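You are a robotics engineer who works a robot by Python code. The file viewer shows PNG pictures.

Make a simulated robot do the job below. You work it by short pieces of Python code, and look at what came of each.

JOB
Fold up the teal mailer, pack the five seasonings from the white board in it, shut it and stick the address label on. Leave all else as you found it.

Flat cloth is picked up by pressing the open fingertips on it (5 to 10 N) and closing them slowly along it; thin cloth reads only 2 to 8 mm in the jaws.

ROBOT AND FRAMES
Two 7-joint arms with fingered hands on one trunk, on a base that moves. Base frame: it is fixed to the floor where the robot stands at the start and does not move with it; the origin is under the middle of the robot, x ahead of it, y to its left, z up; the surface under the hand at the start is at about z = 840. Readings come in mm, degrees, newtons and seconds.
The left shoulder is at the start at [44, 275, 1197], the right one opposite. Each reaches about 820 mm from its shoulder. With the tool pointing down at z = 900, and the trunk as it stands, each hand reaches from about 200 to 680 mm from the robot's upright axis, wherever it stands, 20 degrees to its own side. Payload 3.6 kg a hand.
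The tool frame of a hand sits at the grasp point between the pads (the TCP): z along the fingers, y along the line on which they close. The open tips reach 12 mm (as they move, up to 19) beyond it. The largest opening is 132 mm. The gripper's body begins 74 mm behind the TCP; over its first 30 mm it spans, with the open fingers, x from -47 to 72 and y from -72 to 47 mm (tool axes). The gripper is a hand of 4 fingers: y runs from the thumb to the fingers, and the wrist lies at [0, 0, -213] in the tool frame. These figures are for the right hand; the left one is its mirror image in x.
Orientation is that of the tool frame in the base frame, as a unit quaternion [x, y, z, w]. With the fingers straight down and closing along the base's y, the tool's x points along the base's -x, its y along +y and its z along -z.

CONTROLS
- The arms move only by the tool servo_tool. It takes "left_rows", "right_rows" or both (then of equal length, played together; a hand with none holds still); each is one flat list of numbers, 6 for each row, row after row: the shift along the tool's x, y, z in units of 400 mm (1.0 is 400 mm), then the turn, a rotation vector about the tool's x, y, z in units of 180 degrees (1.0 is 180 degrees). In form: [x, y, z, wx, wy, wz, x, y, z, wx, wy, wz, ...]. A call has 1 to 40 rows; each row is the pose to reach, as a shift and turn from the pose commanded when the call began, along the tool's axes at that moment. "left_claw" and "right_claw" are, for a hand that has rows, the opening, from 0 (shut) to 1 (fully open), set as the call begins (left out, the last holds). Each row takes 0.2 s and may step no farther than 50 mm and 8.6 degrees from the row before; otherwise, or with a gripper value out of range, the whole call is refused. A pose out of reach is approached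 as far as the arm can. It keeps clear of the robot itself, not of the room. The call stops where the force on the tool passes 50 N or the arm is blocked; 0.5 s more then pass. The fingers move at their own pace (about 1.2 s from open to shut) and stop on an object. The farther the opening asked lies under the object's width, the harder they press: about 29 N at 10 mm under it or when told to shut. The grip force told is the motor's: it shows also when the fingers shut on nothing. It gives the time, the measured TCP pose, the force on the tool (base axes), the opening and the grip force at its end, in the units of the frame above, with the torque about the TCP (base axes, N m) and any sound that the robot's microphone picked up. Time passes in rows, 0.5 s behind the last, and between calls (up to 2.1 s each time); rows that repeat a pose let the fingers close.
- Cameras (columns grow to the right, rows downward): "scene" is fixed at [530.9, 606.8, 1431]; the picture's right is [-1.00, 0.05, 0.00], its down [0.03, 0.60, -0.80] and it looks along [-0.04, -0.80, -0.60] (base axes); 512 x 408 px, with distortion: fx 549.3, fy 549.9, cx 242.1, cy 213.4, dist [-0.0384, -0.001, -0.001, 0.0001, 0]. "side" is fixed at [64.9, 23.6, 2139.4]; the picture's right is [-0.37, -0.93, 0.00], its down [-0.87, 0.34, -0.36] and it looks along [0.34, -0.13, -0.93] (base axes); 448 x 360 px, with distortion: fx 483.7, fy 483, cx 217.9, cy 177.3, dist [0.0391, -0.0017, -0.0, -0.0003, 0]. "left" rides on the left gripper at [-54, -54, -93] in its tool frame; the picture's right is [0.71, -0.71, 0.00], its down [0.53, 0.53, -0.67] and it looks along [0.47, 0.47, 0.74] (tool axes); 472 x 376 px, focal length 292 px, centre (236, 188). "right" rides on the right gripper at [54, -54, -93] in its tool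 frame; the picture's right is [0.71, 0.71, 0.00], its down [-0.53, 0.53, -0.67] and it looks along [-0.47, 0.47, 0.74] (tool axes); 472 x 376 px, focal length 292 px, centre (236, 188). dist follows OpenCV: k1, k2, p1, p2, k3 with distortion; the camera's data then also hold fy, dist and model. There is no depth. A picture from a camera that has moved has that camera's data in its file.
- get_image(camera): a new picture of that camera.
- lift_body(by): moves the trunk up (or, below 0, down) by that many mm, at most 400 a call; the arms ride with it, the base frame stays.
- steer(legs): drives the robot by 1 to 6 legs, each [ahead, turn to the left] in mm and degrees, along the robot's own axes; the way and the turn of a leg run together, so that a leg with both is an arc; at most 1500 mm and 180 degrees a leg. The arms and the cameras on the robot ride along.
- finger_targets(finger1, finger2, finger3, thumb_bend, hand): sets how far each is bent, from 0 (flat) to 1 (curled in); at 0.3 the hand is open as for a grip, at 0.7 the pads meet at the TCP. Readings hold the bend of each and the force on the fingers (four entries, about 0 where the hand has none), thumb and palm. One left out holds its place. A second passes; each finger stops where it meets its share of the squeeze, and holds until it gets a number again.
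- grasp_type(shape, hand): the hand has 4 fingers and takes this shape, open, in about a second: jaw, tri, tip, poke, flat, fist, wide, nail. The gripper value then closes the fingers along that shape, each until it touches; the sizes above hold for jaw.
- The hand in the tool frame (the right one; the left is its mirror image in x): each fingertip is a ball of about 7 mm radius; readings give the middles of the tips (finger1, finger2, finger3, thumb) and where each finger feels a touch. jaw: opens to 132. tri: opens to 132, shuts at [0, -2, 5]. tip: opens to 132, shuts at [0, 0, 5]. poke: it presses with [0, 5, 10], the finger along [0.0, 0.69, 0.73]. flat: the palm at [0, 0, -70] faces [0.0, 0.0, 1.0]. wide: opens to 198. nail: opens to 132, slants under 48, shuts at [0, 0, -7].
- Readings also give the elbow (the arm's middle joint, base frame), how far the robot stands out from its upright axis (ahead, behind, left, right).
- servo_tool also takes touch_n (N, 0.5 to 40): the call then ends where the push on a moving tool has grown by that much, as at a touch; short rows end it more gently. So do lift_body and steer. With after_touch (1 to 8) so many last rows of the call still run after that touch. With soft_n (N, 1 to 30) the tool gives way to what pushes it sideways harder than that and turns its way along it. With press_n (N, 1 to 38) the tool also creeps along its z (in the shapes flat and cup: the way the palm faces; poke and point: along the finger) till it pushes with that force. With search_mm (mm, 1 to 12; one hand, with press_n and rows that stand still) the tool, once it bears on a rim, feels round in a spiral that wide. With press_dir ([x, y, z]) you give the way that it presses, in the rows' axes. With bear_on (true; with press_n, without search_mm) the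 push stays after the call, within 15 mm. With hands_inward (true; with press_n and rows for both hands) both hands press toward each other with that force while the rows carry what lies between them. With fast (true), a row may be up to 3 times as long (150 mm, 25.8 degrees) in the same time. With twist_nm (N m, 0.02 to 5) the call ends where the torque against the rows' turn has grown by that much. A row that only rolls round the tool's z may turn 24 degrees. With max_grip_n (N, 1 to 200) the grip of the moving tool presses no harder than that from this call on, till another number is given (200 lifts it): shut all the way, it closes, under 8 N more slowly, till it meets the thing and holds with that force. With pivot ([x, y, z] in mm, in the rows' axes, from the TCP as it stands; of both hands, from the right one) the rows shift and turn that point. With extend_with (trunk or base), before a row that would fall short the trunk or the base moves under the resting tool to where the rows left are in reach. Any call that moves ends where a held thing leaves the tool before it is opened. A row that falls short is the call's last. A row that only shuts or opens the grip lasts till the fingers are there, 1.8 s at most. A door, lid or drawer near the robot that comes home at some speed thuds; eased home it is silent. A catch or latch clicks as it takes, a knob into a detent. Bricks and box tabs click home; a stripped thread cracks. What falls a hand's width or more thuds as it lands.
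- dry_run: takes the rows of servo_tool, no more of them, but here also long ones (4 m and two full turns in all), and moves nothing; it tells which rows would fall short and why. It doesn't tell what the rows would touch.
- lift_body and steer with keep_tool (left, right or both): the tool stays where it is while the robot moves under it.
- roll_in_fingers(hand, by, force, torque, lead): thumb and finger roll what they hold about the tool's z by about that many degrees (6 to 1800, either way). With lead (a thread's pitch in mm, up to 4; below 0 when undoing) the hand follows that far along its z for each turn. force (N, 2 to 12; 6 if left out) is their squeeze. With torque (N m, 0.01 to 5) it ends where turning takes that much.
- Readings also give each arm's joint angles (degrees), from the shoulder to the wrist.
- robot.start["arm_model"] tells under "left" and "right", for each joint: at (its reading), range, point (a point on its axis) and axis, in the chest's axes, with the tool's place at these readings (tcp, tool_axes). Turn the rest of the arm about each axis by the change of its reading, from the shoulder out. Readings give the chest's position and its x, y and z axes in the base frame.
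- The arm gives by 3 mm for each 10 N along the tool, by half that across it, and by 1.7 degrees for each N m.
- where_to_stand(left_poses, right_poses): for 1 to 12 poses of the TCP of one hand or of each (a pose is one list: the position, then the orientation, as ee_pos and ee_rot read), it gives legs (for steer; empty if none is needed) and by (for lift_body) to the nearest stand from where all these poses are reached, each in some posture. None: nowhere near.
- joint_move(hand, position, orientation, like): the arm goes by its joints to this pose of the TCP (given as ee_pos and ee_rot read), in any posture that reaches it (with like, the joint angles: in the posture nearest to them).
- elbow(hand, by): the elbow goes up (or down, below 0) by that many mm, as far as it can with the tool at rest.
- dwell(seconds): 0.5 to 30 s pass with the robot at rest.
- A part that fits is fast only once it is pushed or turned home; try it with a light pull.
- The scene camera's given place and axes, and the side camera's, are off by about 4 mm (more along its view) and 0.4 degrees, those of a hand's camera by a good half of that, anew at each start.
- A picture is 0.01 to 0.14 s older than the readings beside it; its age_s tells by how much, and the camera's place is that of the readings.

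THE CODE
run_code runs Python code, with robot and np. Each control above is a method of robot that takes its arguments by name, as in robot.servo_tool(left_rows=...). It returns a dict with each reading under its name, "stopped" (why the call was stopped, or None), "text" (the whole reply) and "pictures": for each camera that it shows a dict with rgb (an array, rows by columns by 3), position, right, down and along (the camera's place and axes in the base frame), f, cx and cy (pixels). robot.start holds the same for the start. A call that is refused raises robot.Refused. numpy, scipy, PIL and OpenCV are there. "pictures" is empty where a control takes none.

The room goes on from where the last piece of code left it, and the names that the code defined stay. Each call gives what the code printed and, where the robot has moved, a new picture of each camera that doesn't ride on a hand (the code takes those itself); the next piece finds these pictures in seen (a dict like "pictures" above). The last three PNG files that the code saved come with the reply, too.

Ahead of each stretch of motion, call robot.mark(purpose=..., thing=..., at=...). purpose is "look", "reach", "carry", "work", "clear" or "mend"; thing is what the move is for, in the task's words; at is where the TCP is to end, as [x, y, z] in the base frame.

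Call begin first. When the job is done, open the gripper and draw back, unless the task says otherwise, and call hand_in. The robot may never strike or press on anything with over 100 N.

Request:
begin()

```text
The code runs in /workdir/runs/start0.
time: 0.0
left_ee_pos: [419.3, 8.5, 1128.5]
left_ee_rot: [-0.001, 1.0, 0.001, -0.002]
left_contact_force: [0.1, -0.1, 0.0]
left_wrist_torque: [0.03, 0.01, -0.01]
left_grip_width: 131.9
left_gripper_force: 0.1
left_shape: jaw
left_bend: [0.3, 0.3, 0.3, 0.3]
left_finger forces: [0.0, 0.0, 0.0, 0.0, 0.0, 0.0]
left_fingertips: [[-72.9, 0.8, 5.5], [0.7, 73.0, 5.0], [73.3, -0.5, 4.8], [-0.1, -73.5, 5.3]]
left_joint angles: [103.8, 28.3, -65.3, 85.1, -75.5, 100.6, -9.0]
left_elbow: [347.0, 284.1, 1284.4]
right_ee_pos: [389.5, -396.9, 1070.8]
right_ee_rot: [0.0, 1.0, 0.0, -0.001]
right_contact_force: [-0.6, 1.0, -0.6]
right_wrist_torque: [0.0, 0.02, 0.03]
right_grip_width: 132.2
right_gripper_force: 0.1
right_shape: jaw
right_bend: [0.3, 0.3, 0.3, 0.3]
right_finger forces: [0.0, 0.0, 0.0, 0.0, 0.1, 0.0]
right_fingertips: [[71.8, -0.5, 5.0], [0.2, 72.0, 5.1], [-71.8, -0.8, 4.6], [-0.3, -73.1, 4.9]]
right_joint angles: [59.9, 87.0, -40.2, 113.2, -78.3, 101.2, 132.8]
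right_elbow: [159.7, -567.6, 1224.0]
trunk travel left (down, up): [-450.0, 226.0]
robot x, y, heading: [1.7, -0.9, 0.2]
stands out: [500.0, 255.0, 356.0, 633.0]
chest position: [6.3, -0.2, 1173.4]
chest axes: [[0.9998, 0.0, -0.0218], [0.0, 1.0, 0.0], [0.0218, 0.0, 0.9998]]
at 0 s; pictures: scene, side
```

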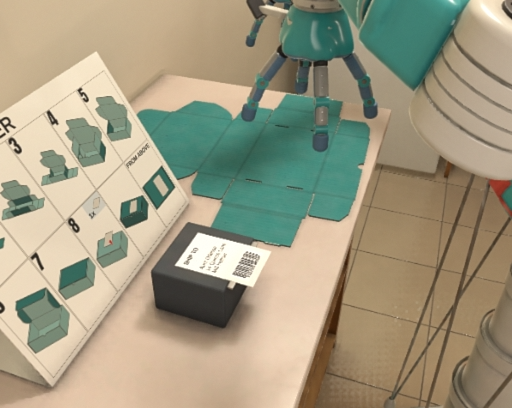

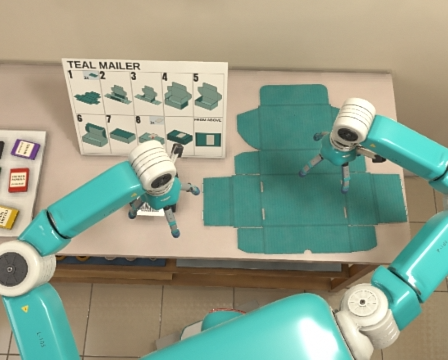

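```python
from PIL import Image
import cv2, os
print(os.getcwd())
print(robot.start.keys())
print(robot.start['arm_model'])
def save(p,name,s=2):
    im=Image.fromarray(np.asarray(p['rgb']).astype(np.uint8)); im=im.resize((im.width*s,im.height*s),Image.LANCZOS); im.save(name)
P={}
for c in ['scene','side','left','right']:
    r=robot.get_image(camera=c); P[c]=r['pictures'][c]
    print(c,{k:v for k,v in P[c].items() if k!='rgb'})
save(P['side'],'side.png',3);save(P['left'],'left.png');save(P['right'],'right.png')
```

```text
/workdir/runs/start0
dict_keys(['stopped', 'text', 'time', 'left_ee_pos', 'left_ee_rot', 'left_contact_force', 'left_wrist_torque', 'left_grip_width', 'left_gripper_force', 'left_shape', 'left_bend', 'left_finger forces', 'left_fingertips', 'left_joint angles', 'left_elbow', 'right_ee_pos', 'right_ee_rot', 'right_contact_force', 'right_wrist_torque', 'right_grip_width', 'right_gripper_force', 'right_shape', 'right_bend', 'right_finger forces', 'right_fingertips', 'right_joint angles', 'right_elbow', 'trunk travel left (down, up)', 'robot x, y, heading', 'stands out', 'chest position', 'chest axes', 'pictures', 'arm_model'])
{'left': {'at': [103.82, 28.31, -65.35, 85.1, -75.46, 100.61, -9.05], 'range': [[-66.0, 170.0], [-23.0, 147.0], [-147.0, 147.0], [2.0, 144.0], [-164.0, 164.0], [-115.0, 115.0], [-172.0, 172.0]], 'point': [[19.0, 214.6, 1.5], [38.5, 275.3, 25.3], [127.6, 286.1, 51.7], [337.7, 282.5, 118.0], [379.2, 198.8, 143.0], [408.8, 8.8, 179.6], [410.0, 8.8, 124.6]], 'axis': [[0.0003, -0.9554, -0.2955], [-0.2397, -0.2869, 0.9275], [-0.9526, -0.115, -0.2818], [0.2961, -0.1359, -0.9454], [-0.1515, 0.9706, -0.187], [0.9872, 0.1581, 0.0209], [-0.0211, -0.0004, 0.9998]], 'slides': [False, False, False, False, False, False, False], 'tcp': [413.3, 8.8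, -33.2], 'tool_axes': [[-0.9998, -0.0009, -0.0211], [-0.0009, 1.0, 0.0004], [0.0211, 0.0004, -0.9998]]}, 'right': {'at': [59.9, 87.03, -40.2, 113.23, -78.32, 101.17, 132.76], 'range': [[-66.0, 170.0], [-23.0, 147.0], [-147.0, 147.0], [2.0, 144.0], [-164.0, 164.0], [-115.0, 115.0], [-172.0, 172.0]], 'point': [[19.0, -214.5, 1.5], [36.3, -279.6, 11.1], [64.2, -368.3, 21.6], [155.8, -566.1, 54.3], [240.2, -526.4, 79.8], [380.4, -395.9, 120.7], [381.6, -395.9, 65.7]], 'axis': [[-0.0003, -0.9553, 0.2956], [-0.5007, -0.2557, -0.827], [0.2981, -0.9479, 0.1126], [-0.2975, 0.0199, 0.9545], [0.7159, 0.6662, 0.2092], [-0.6788, 0.7341, -0.0148], [0.0217, -0.0001, -0.9998]], 'slides': [False, False, False, False, False, False, False], 'tcp': [385.0, -396.0, -92.1], 'tool_axes': [[-0.9998, 0.0, -0.0217], [0.0, 1.0, -0.0001], [0.0217, -0.0001, -0.9998]]}}
scene {'position': array([ 530.9,  606.8, 1431. ]), 'right': array([-0.9985,  0.0542,  0.    ]), 'down': array([ 0.0327,  0.6028, -0.7972]), 'along': array([-0.0432, -0.7961, -0.6037]), 'f': 549.3, 'cx': 242.1, 'cy': 213.4, 'fy': 549.9, 'dist': array([-0.0384, -0.001 , -0.001 ,  0.0001,  0.    ]), 'model': 'radial', 'age_s': 0.056}
side {'position': array([  64.9,   23.6, 2139.4]), 'right': array([-0.3673, -0.9301,  0.    ]), 'down': array([-0.8676,  0.3426, -0.3605]), 'along': array([ 0.3353, -0.1324, -0.9328]), 'f': 483.7, 'cx': 217.9, 'cy': 177.3, 'fy': 483.0, 'dist': array([ 0.0391, -0.0017, -0.    , -0.0003,  0.    ]), 'model': 'radial', 'age_s': 0.068}
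left {'position': array([ 473.4,  -44.4, 1221.6]), 'right': array([-7.056e-01, -7.086e-01,  3.000e-04]), 'down': array([-0.5259,  0.5239,  0.67  ]), 'along': array([-0.475 ,  0.4726, -0.7424]), 'f': 291.9, 'cx': 236.0, 'cy': 188.0, 'age_s': 0.041}
right {'position': array([ 335.7, -448.8, 1164.1]), 'right': array([-0.7073,  0.707 ,  0.0028]), 'down': array([0.5275, 0.5251, 0.6678]), 'along': array([ 0.4706,  0.4738, -0.7443]), 'f': 291.9, 'cx': 236.0, 'cy': 188.0, 'age_s': 0.04}
at 0 s; pictures: side.png, left.png, right.png
```

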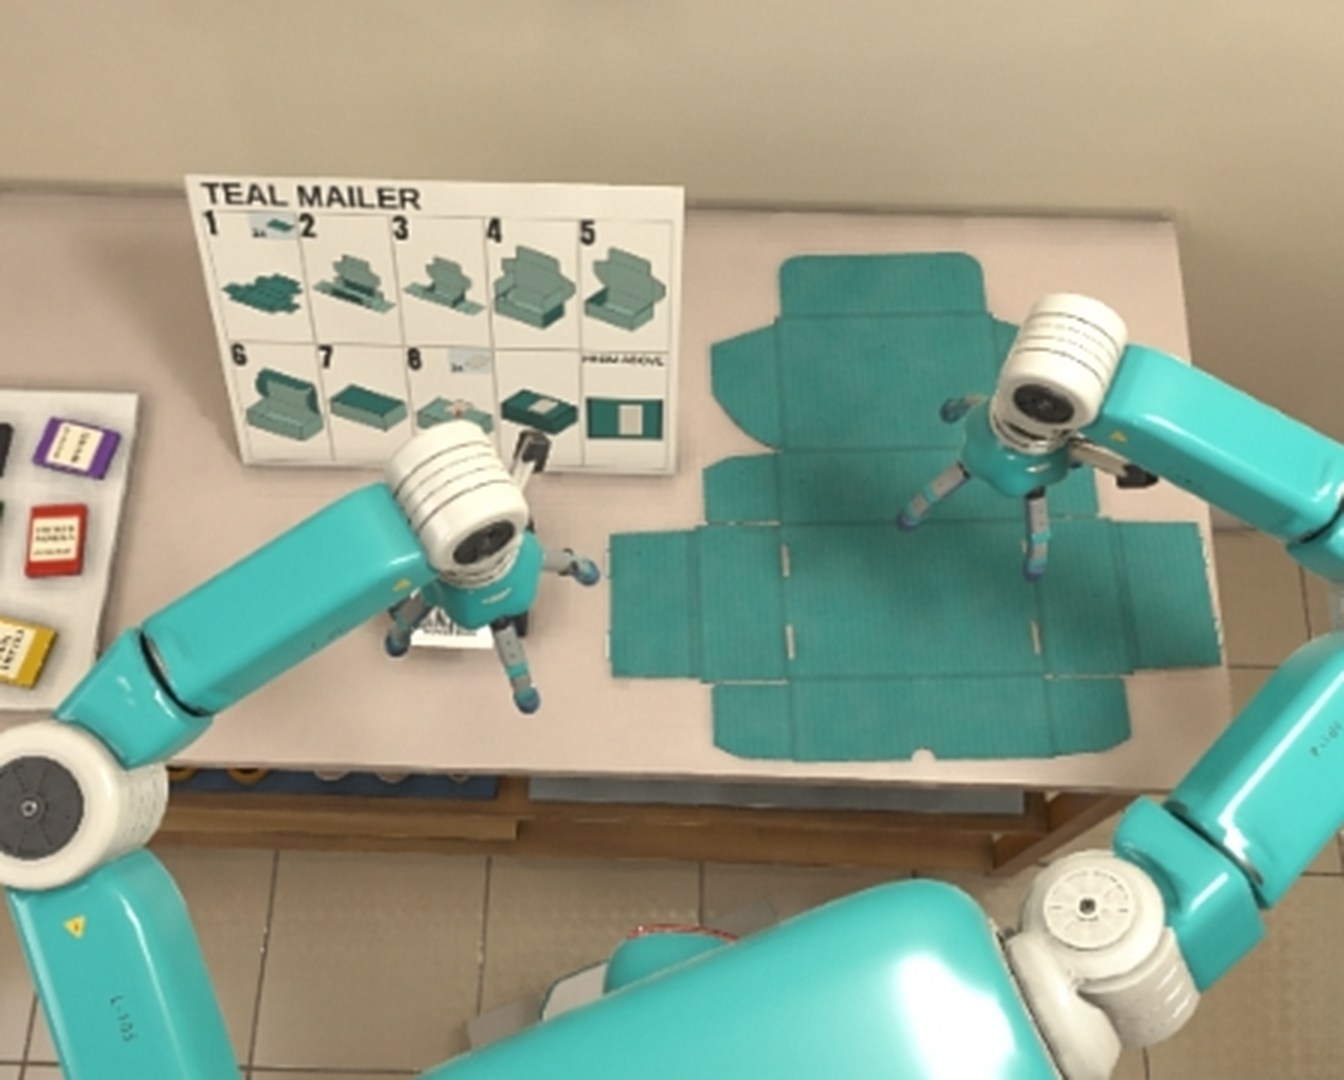

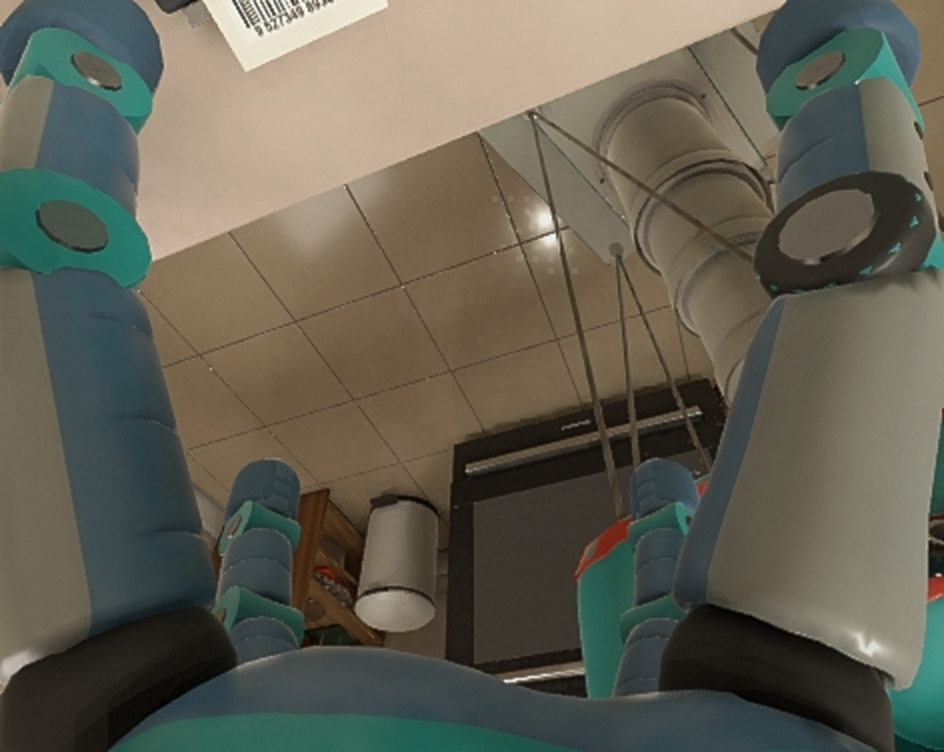

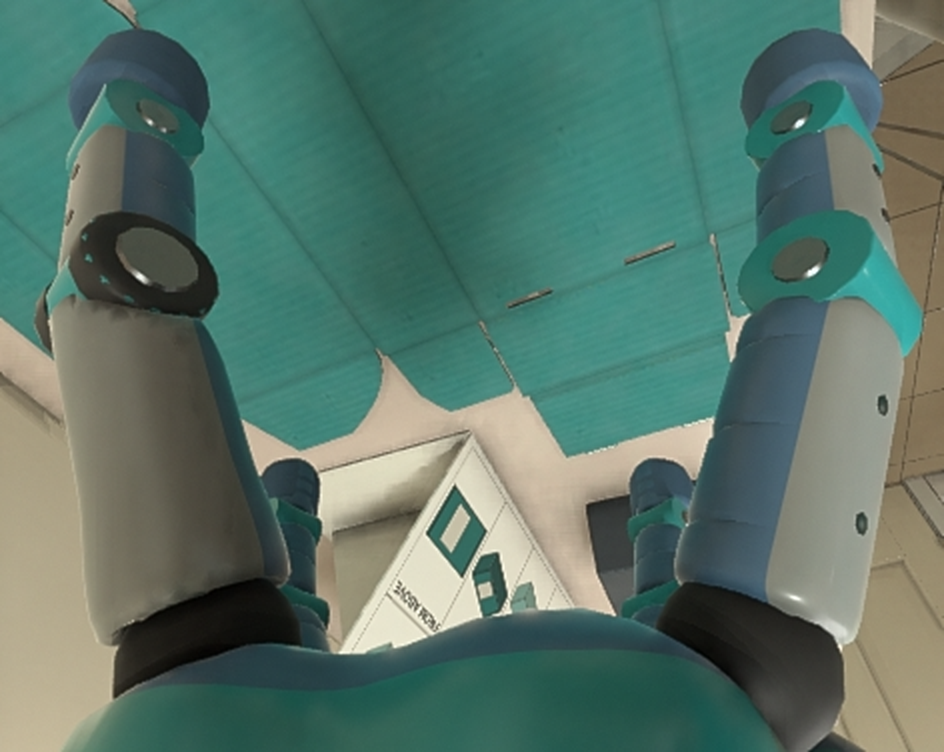

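```python
from scipy.spatial.transform import Rotation as Rot
def proj(p,X):
    X=np.asarray(X,float); d=X-p['position']
    z=d@p['along']; x=d@p['right']/z; y=d@p['down']/z
    if 'dist' in p and p['dist'] is not None:
        k1,k2,p1,p2,k3=p['dist']; r2=x*x+y*y; k=1+k1*r2+k2*r2**2+k3*r2**3
        x,y=x*k+2*p1*x*y+p2*(r2+2*x*x), y*k+p1*(r2+2*y*y)+2*p2*x*y
    return np.stack([p['f']*x+p['cx'],p.get('fy',p['f'])*y+p['cy']],-1)
def ray(p,u,v):
    x=(u-p['cx'])/p['f']; y=(v-p['cy'])/p.get('fy',p['f'])
    if 'dist' in p and p['dist'] is not None:
        xy=cv2.undistortPoints(np.array([[[x,y]]],float),np.eye(3),np.array(p['dist'],float))[0,0]; x,y=xy
    d=p['along']+x*p['right']+y*p['down']; return d/np.linalg.norm(d)
def onz(p,u,v,z=840):
    d=ray(p,u,v); return p['position']+d*(z-p['position'][2])/d[2]
def tri(obs):
    A=np.zeros((3,3));b=np.zeros(3)
    for p,u,v in obs:
        d=ray(p,u,v);M=np.eye(3)-np.outer(d,d);A+=M;b+=M@p['position']
    X=np.linalg.solve(A,b); return X,[np.round(proj(p,X)-[u,v],1) for p,u,v in obs]
np.set_printoptions(precision=1,suppress=True,linewidth=160)
def crop(p,box,s,name):
    im=Image.fromarray(np.asarray(p['rgb']).astype(np.uint8)).crop(box); im=im.resize((im.width*s,im.height*s),Image.BICUBIC); im.save(name)
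for uv in [(0,236),(410,263),(391,74),(0,64)]: print(onz(P['side'],*uv))
crop(P['side'],(55,50,235,165),7,'a.png')
crop(P['scene'],(0,40,200,400),4,'b.png')
save(P['scene'],'c.png',3)
```

```text
[590.4 455.2 840. ]
[ 113.9 -548.8  840. ]
[ 655.3 -789.8  840. ]
[1137.1  334.   840. ]
at 0 s; pictures: a.png, b.png, c.png
```

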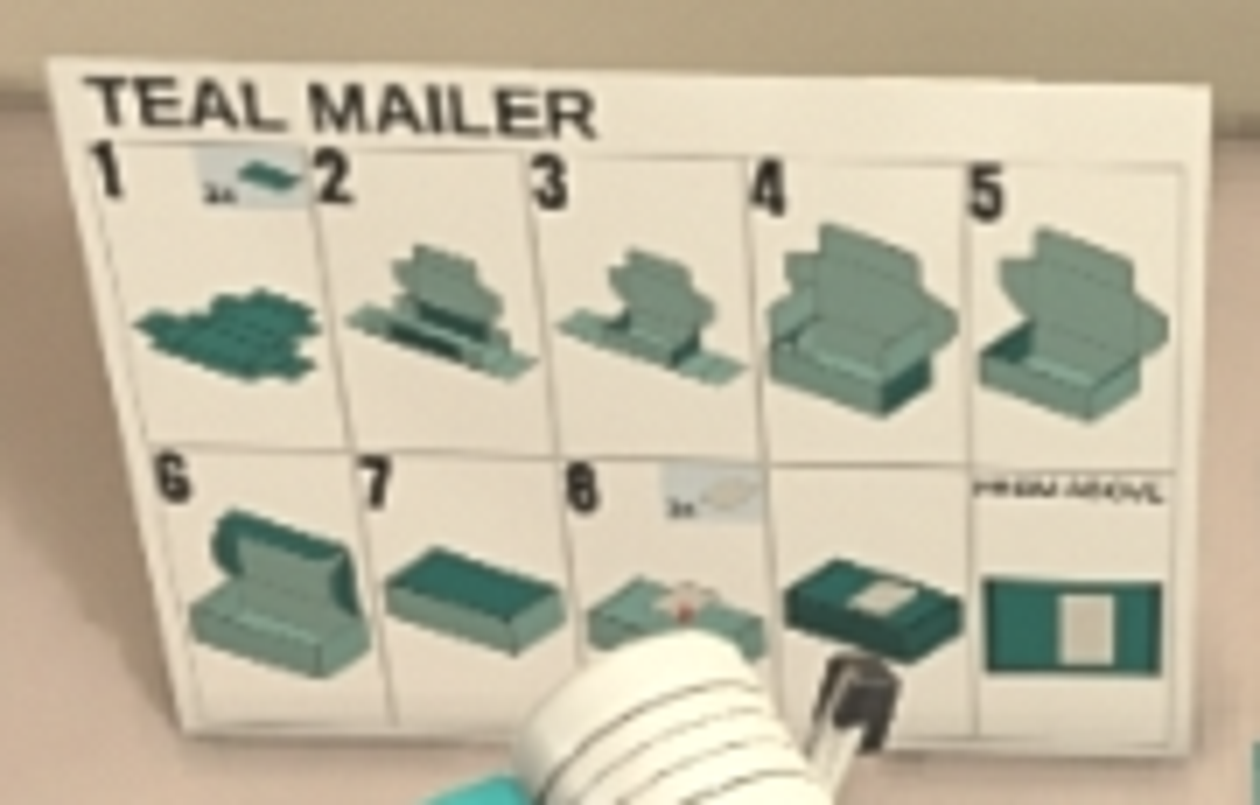

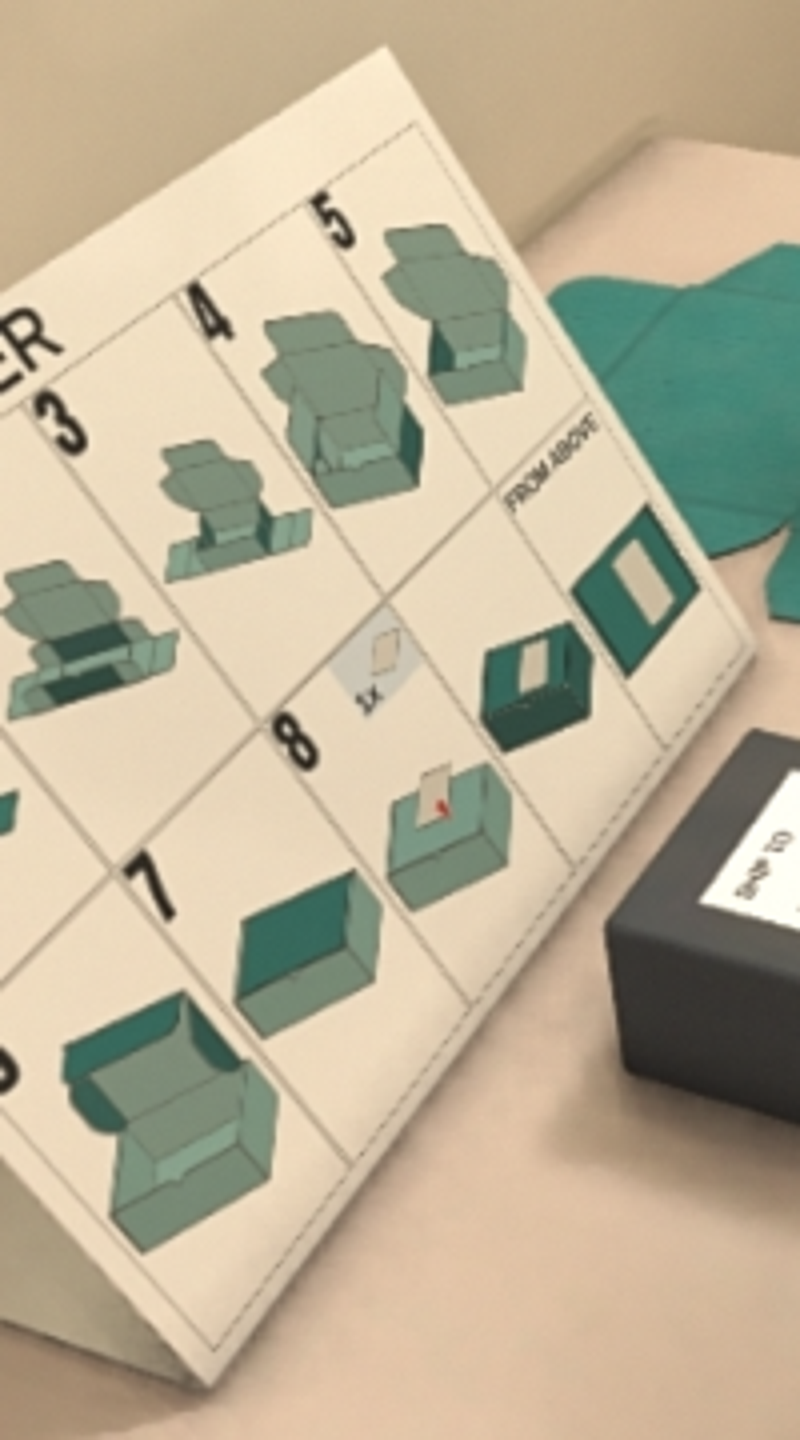

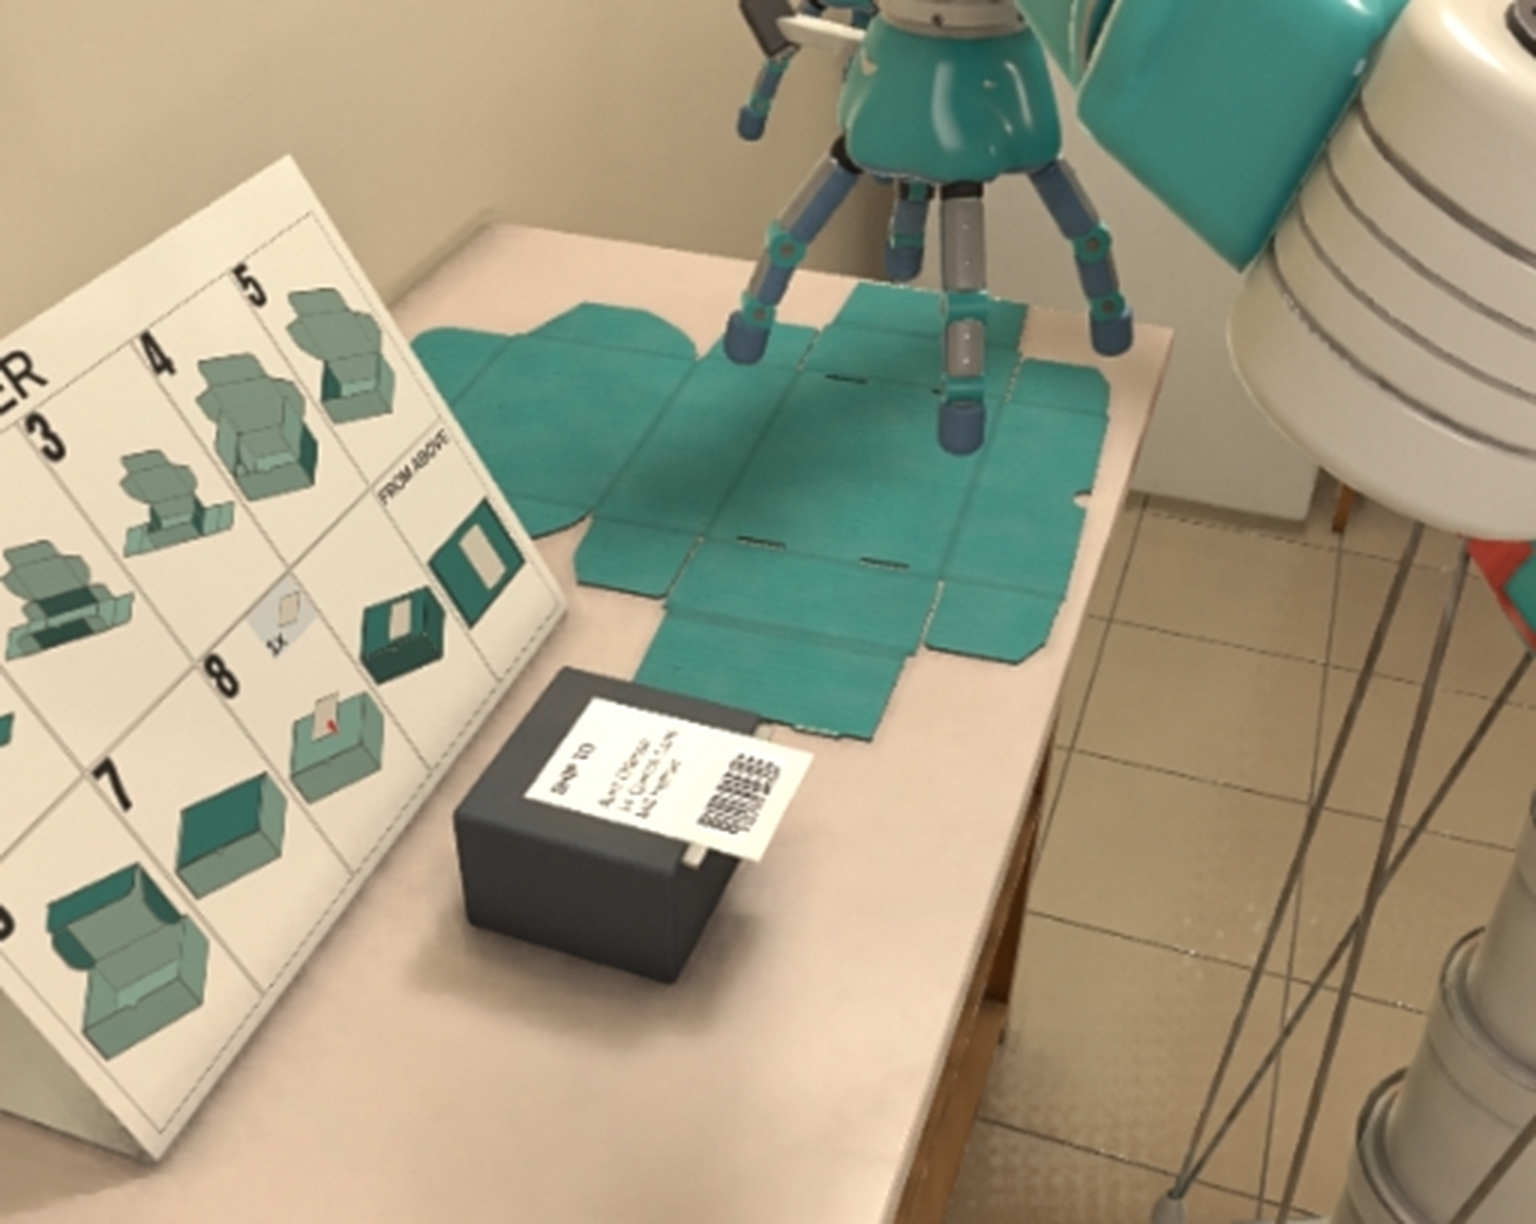

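```python
th=np.radians(-25.4)
def mkframe(o,th):
    R=np.array([[np.cos(th),-np.sin(th),0],[np.sin(th),np.cos(th),0],[0,0,1]]); return np.array(o,float),R
F0=mkframe([0,0,840],th)
def rect(p,F,xr,yr,z=0,s=2,grid=50,name=None):
    o,R=F
    xs=np.arange(xr[1],xr[0],-1/s); ys=np.arange(yr[1],yr[0],-1/s)
    Y,X=np.meshgrid(ys,xs); W=np.stack([X,Y,np.full_like(X,z)],-1)@R.T+o
    uv=proj(p,W).astype(np.float32)
    im=cv2.remap(np.asarray(p['rgb']).astype(np.uint8),uv[...,0],uv[...,1],cv2.INTER_CUBIC)
    im[((W-p['position'])@p['along'])<=0]=0
    im=np.ascontiguousarray(im)
    if grid:
        for x in np.arange(np.ceil(xr[0]/grid)*grid,xr[1],grid):
            r=int(round((xr[1]-x)*s)); cv2.putText(im,str(int(x)),(2,r+4),0,0.45,(255,255,0),1)
            for y in np.arange(np.ceil(yr[0]/grid)*grid,yr[1],grid):
                c=int(round((yr[1]-y)*s)); cv2.drawMarker(im,(c,r),(255,0,0),0,7,1)
        for y in np.arange(np.ceil(yr[0]/grid)*grid,yr[1],grid):
            c=int(round((yr[1]-y)*s)); cv2.putText(im,str(int(y)),(c-14,12),0,0.45,(255,255,0),1)
    if name: Image.fromarray(im).save(name)
    return im
rect(P['side'],F0,(300,950),(-500,200),z=2,name='a.png')
rect(P['scene'],F0,(300,950),(-500,200),z=2,name='b.png')
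rect(P['right'],F0,(300,950),(-500,200),z=2,name='c.png')
```

```text
at 0 s; pictures: a.png, b.png, c.png
```

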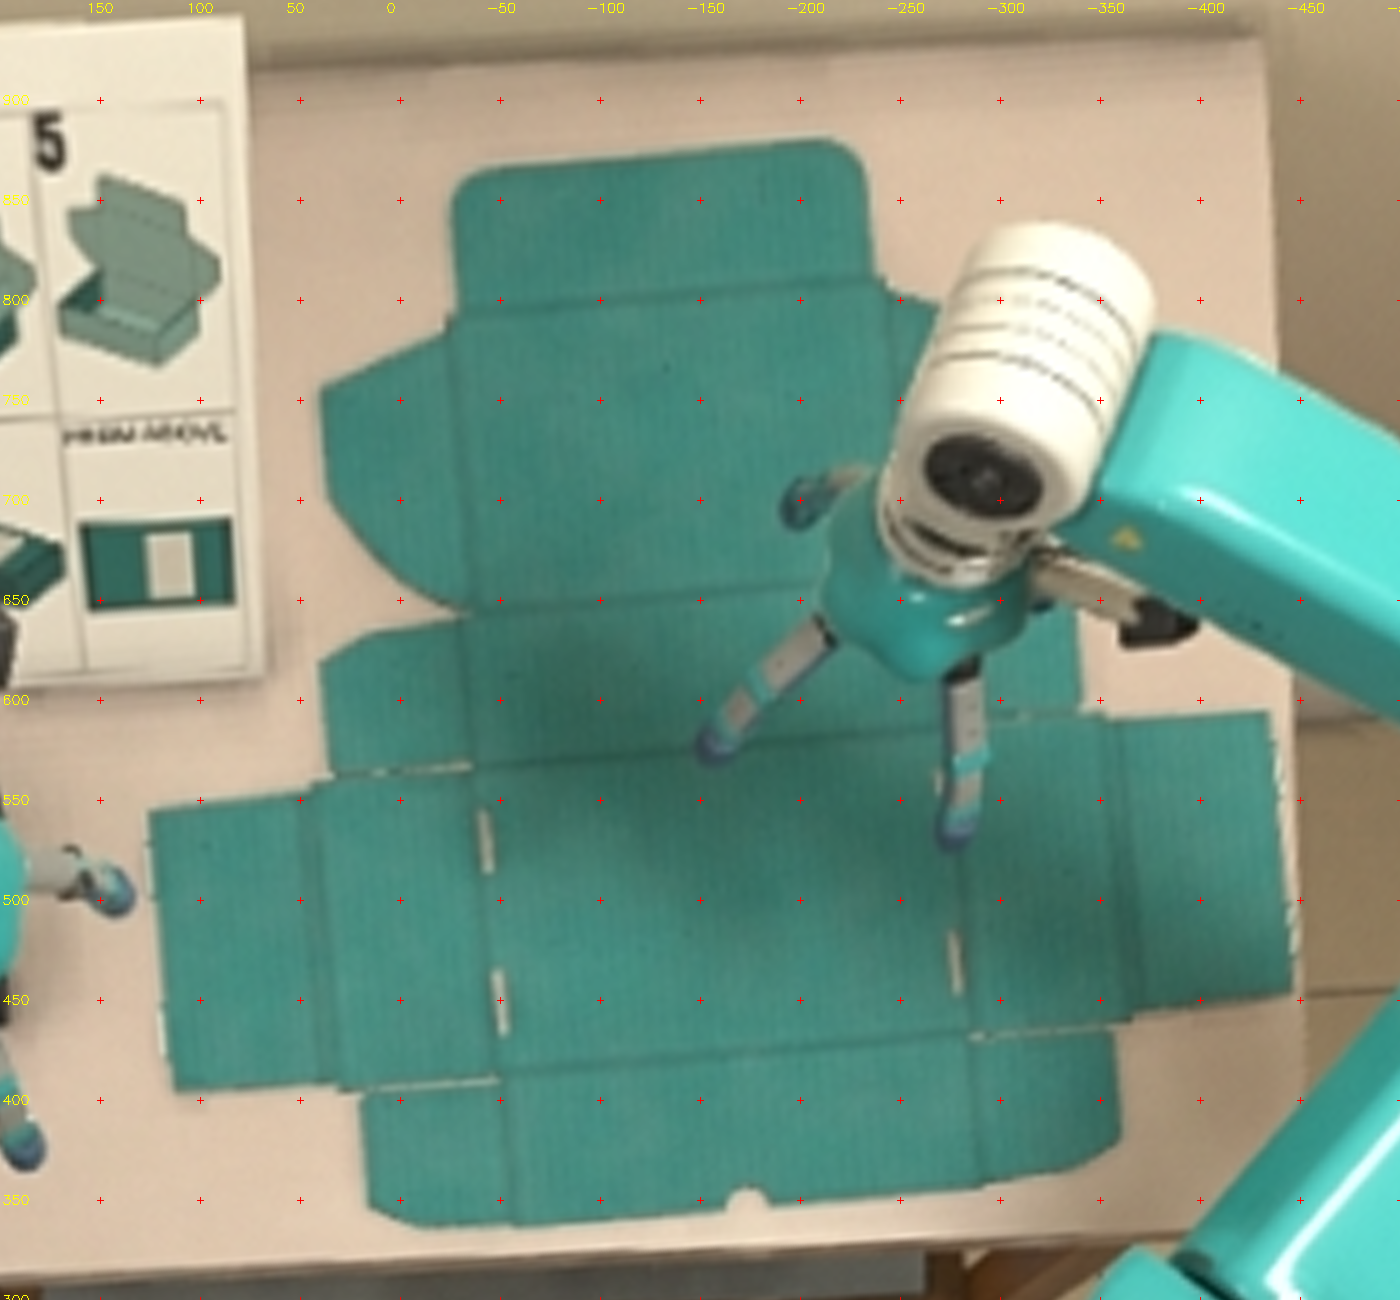

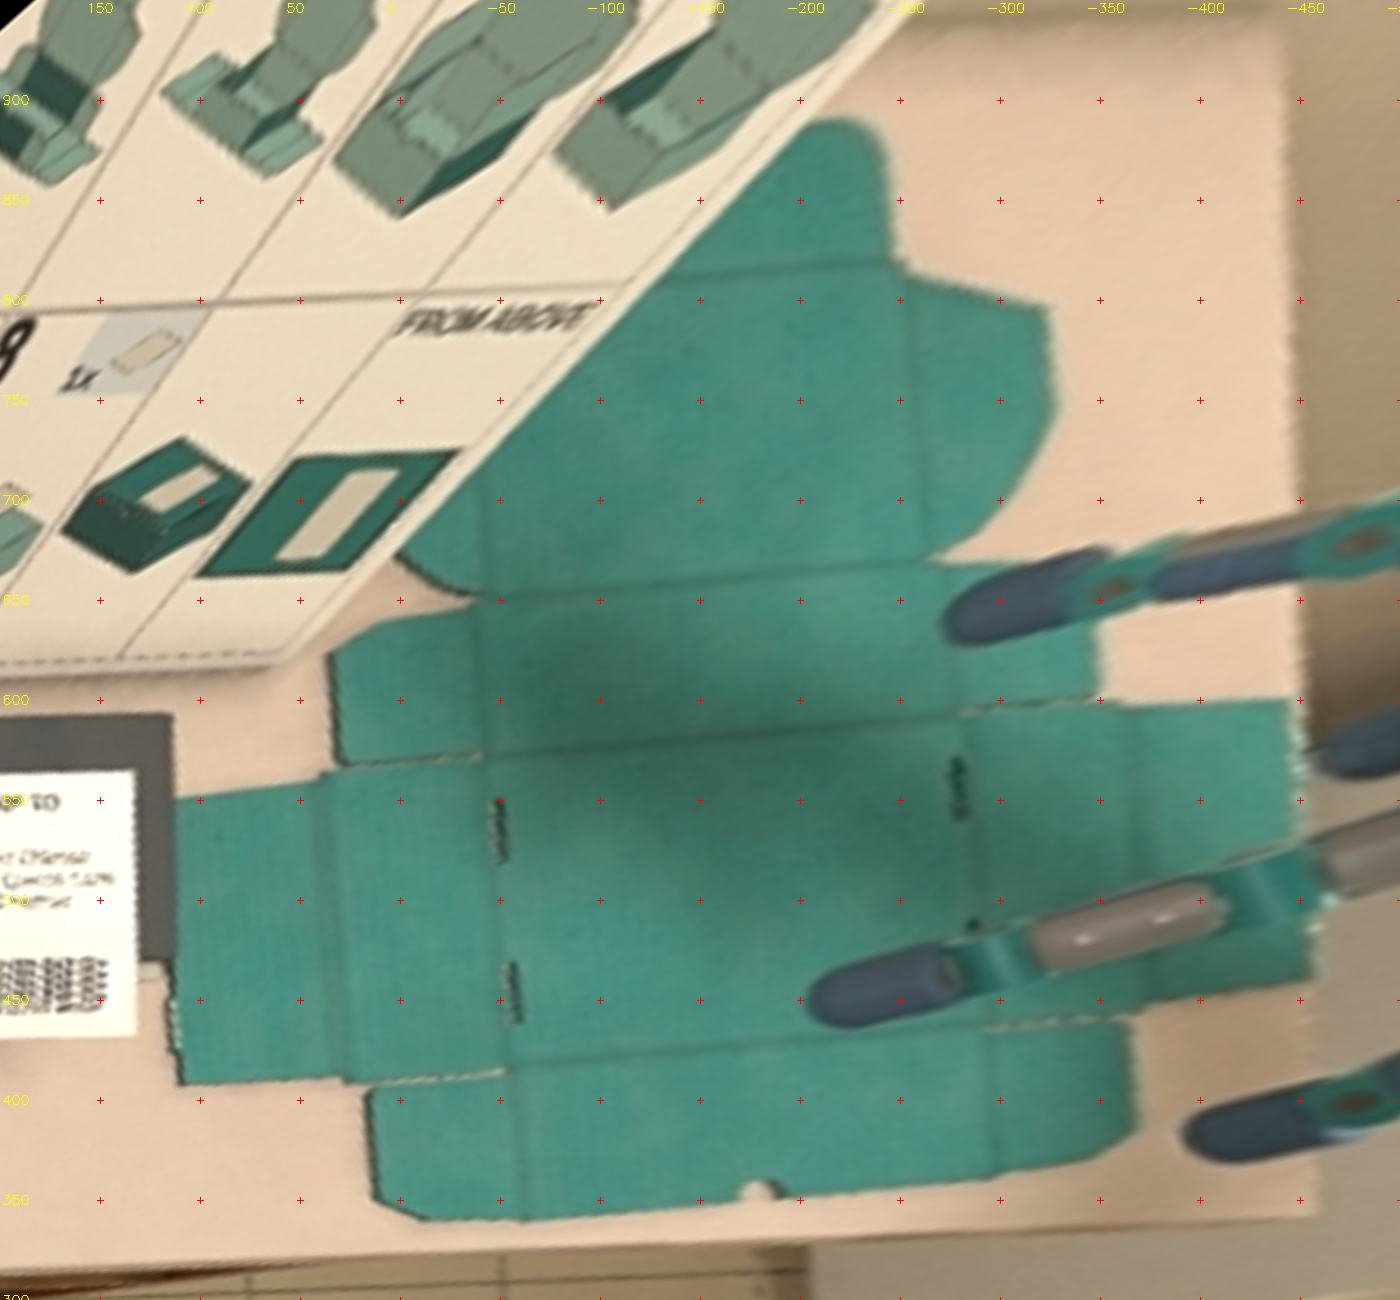

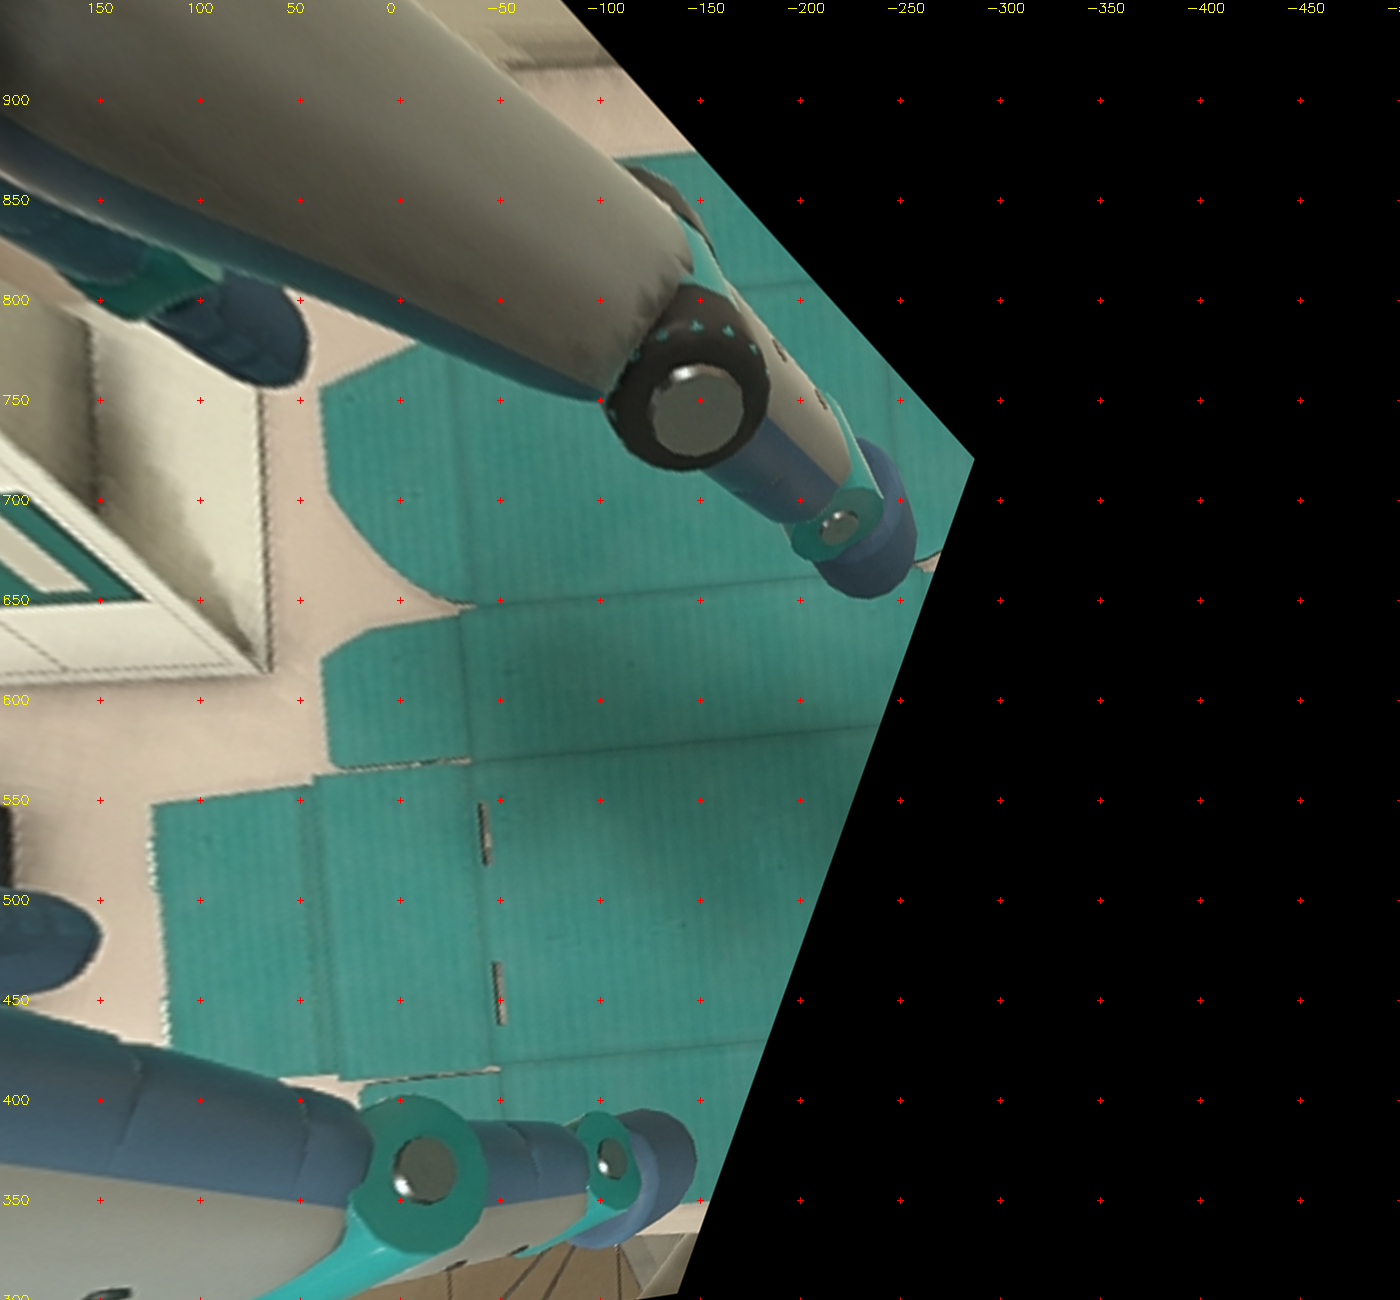

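```python
o0,R0=F0
Bo=o0+R0@np.array([501.5,-161,0]); Bth=np.radians(-25.4+4.8)
FB=mkframe(Bo,Bth); print(Bo)
rect(P['side'],FB,(-200,400),(-320,320),z=2,s=2,grid=20,name='a.png')
rect(P['right'],FB,(-200,400),(-320,320),z=2,s=2,grid=20,name='b.png')
rect(P['side'],F0,(250,950),(100,800),z=0,s=2,name='c.png')
for z in (100,200,300):
  print(z,[onz(P['left'],u/2,v/2,z) for u,v in [(531,116),(615,250),(478,130),(618,290)]], [onz(P['scene'],u/3,v/3,z) for u,v in [(1172,1200)]])
print(tri([(P['left'],531/2,116/2),(P['scene'],1172/3,1200/3)]))
print('sign top',tri([(P['side'],685/3,186/3),(P['scene'],290/3,154/3)]))
print('white thing',onz(P['scene'],1310/3,520/3,0),onz(P['scene'],1130/3,490/3,0), 'oven',onz(P['left'],455/2,445/2,0),onz(P['left'],712/2,380/2,0))
```

```text
[ 384.  -360.5  840. ]
100 [array([137.1, 136.3, 100. ]), array([-202.3,  190.8,  100. ]), array([188.1, 223.3, 100. ]), array([-292.1,  246.6,  100. ])] [array([  68.9, -266.3,  100. ])]
200 [array([167. , 120.2, 200. ]), array([-142.1,  169.8,  200. ]), array([213.5, 199.4, 200. ]), array([-223.8,  220.7,  200. ])] [array([ 103.7, -200.7,  200. ])]
300 [array([197. , 104.1, 300. ]), array([-81.8, 148.8, 300. ]), array([239. , 175.5, 300. ]), array([-155.6,  194.7,  300. ])] [array([ 138.4, -135.1,  300. ])]
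(array([262.2,  59.3, 591.8]), [array([6.2, 8.6]), array([-12.3,   2.1])])
sign top (array([ 716.9, -261.7, 1107.6]), [array([-0.1, -0.5]), array([0.7, 0.4])])
white thing [ -521.1 -1546.8     0. ] [ -254.3 -1650.9     0. ] oven [-478.2  978.2    0. ] [-799.5  261.8    0. ]
at 0 s; pictures: a.png, b.png, c.png
```

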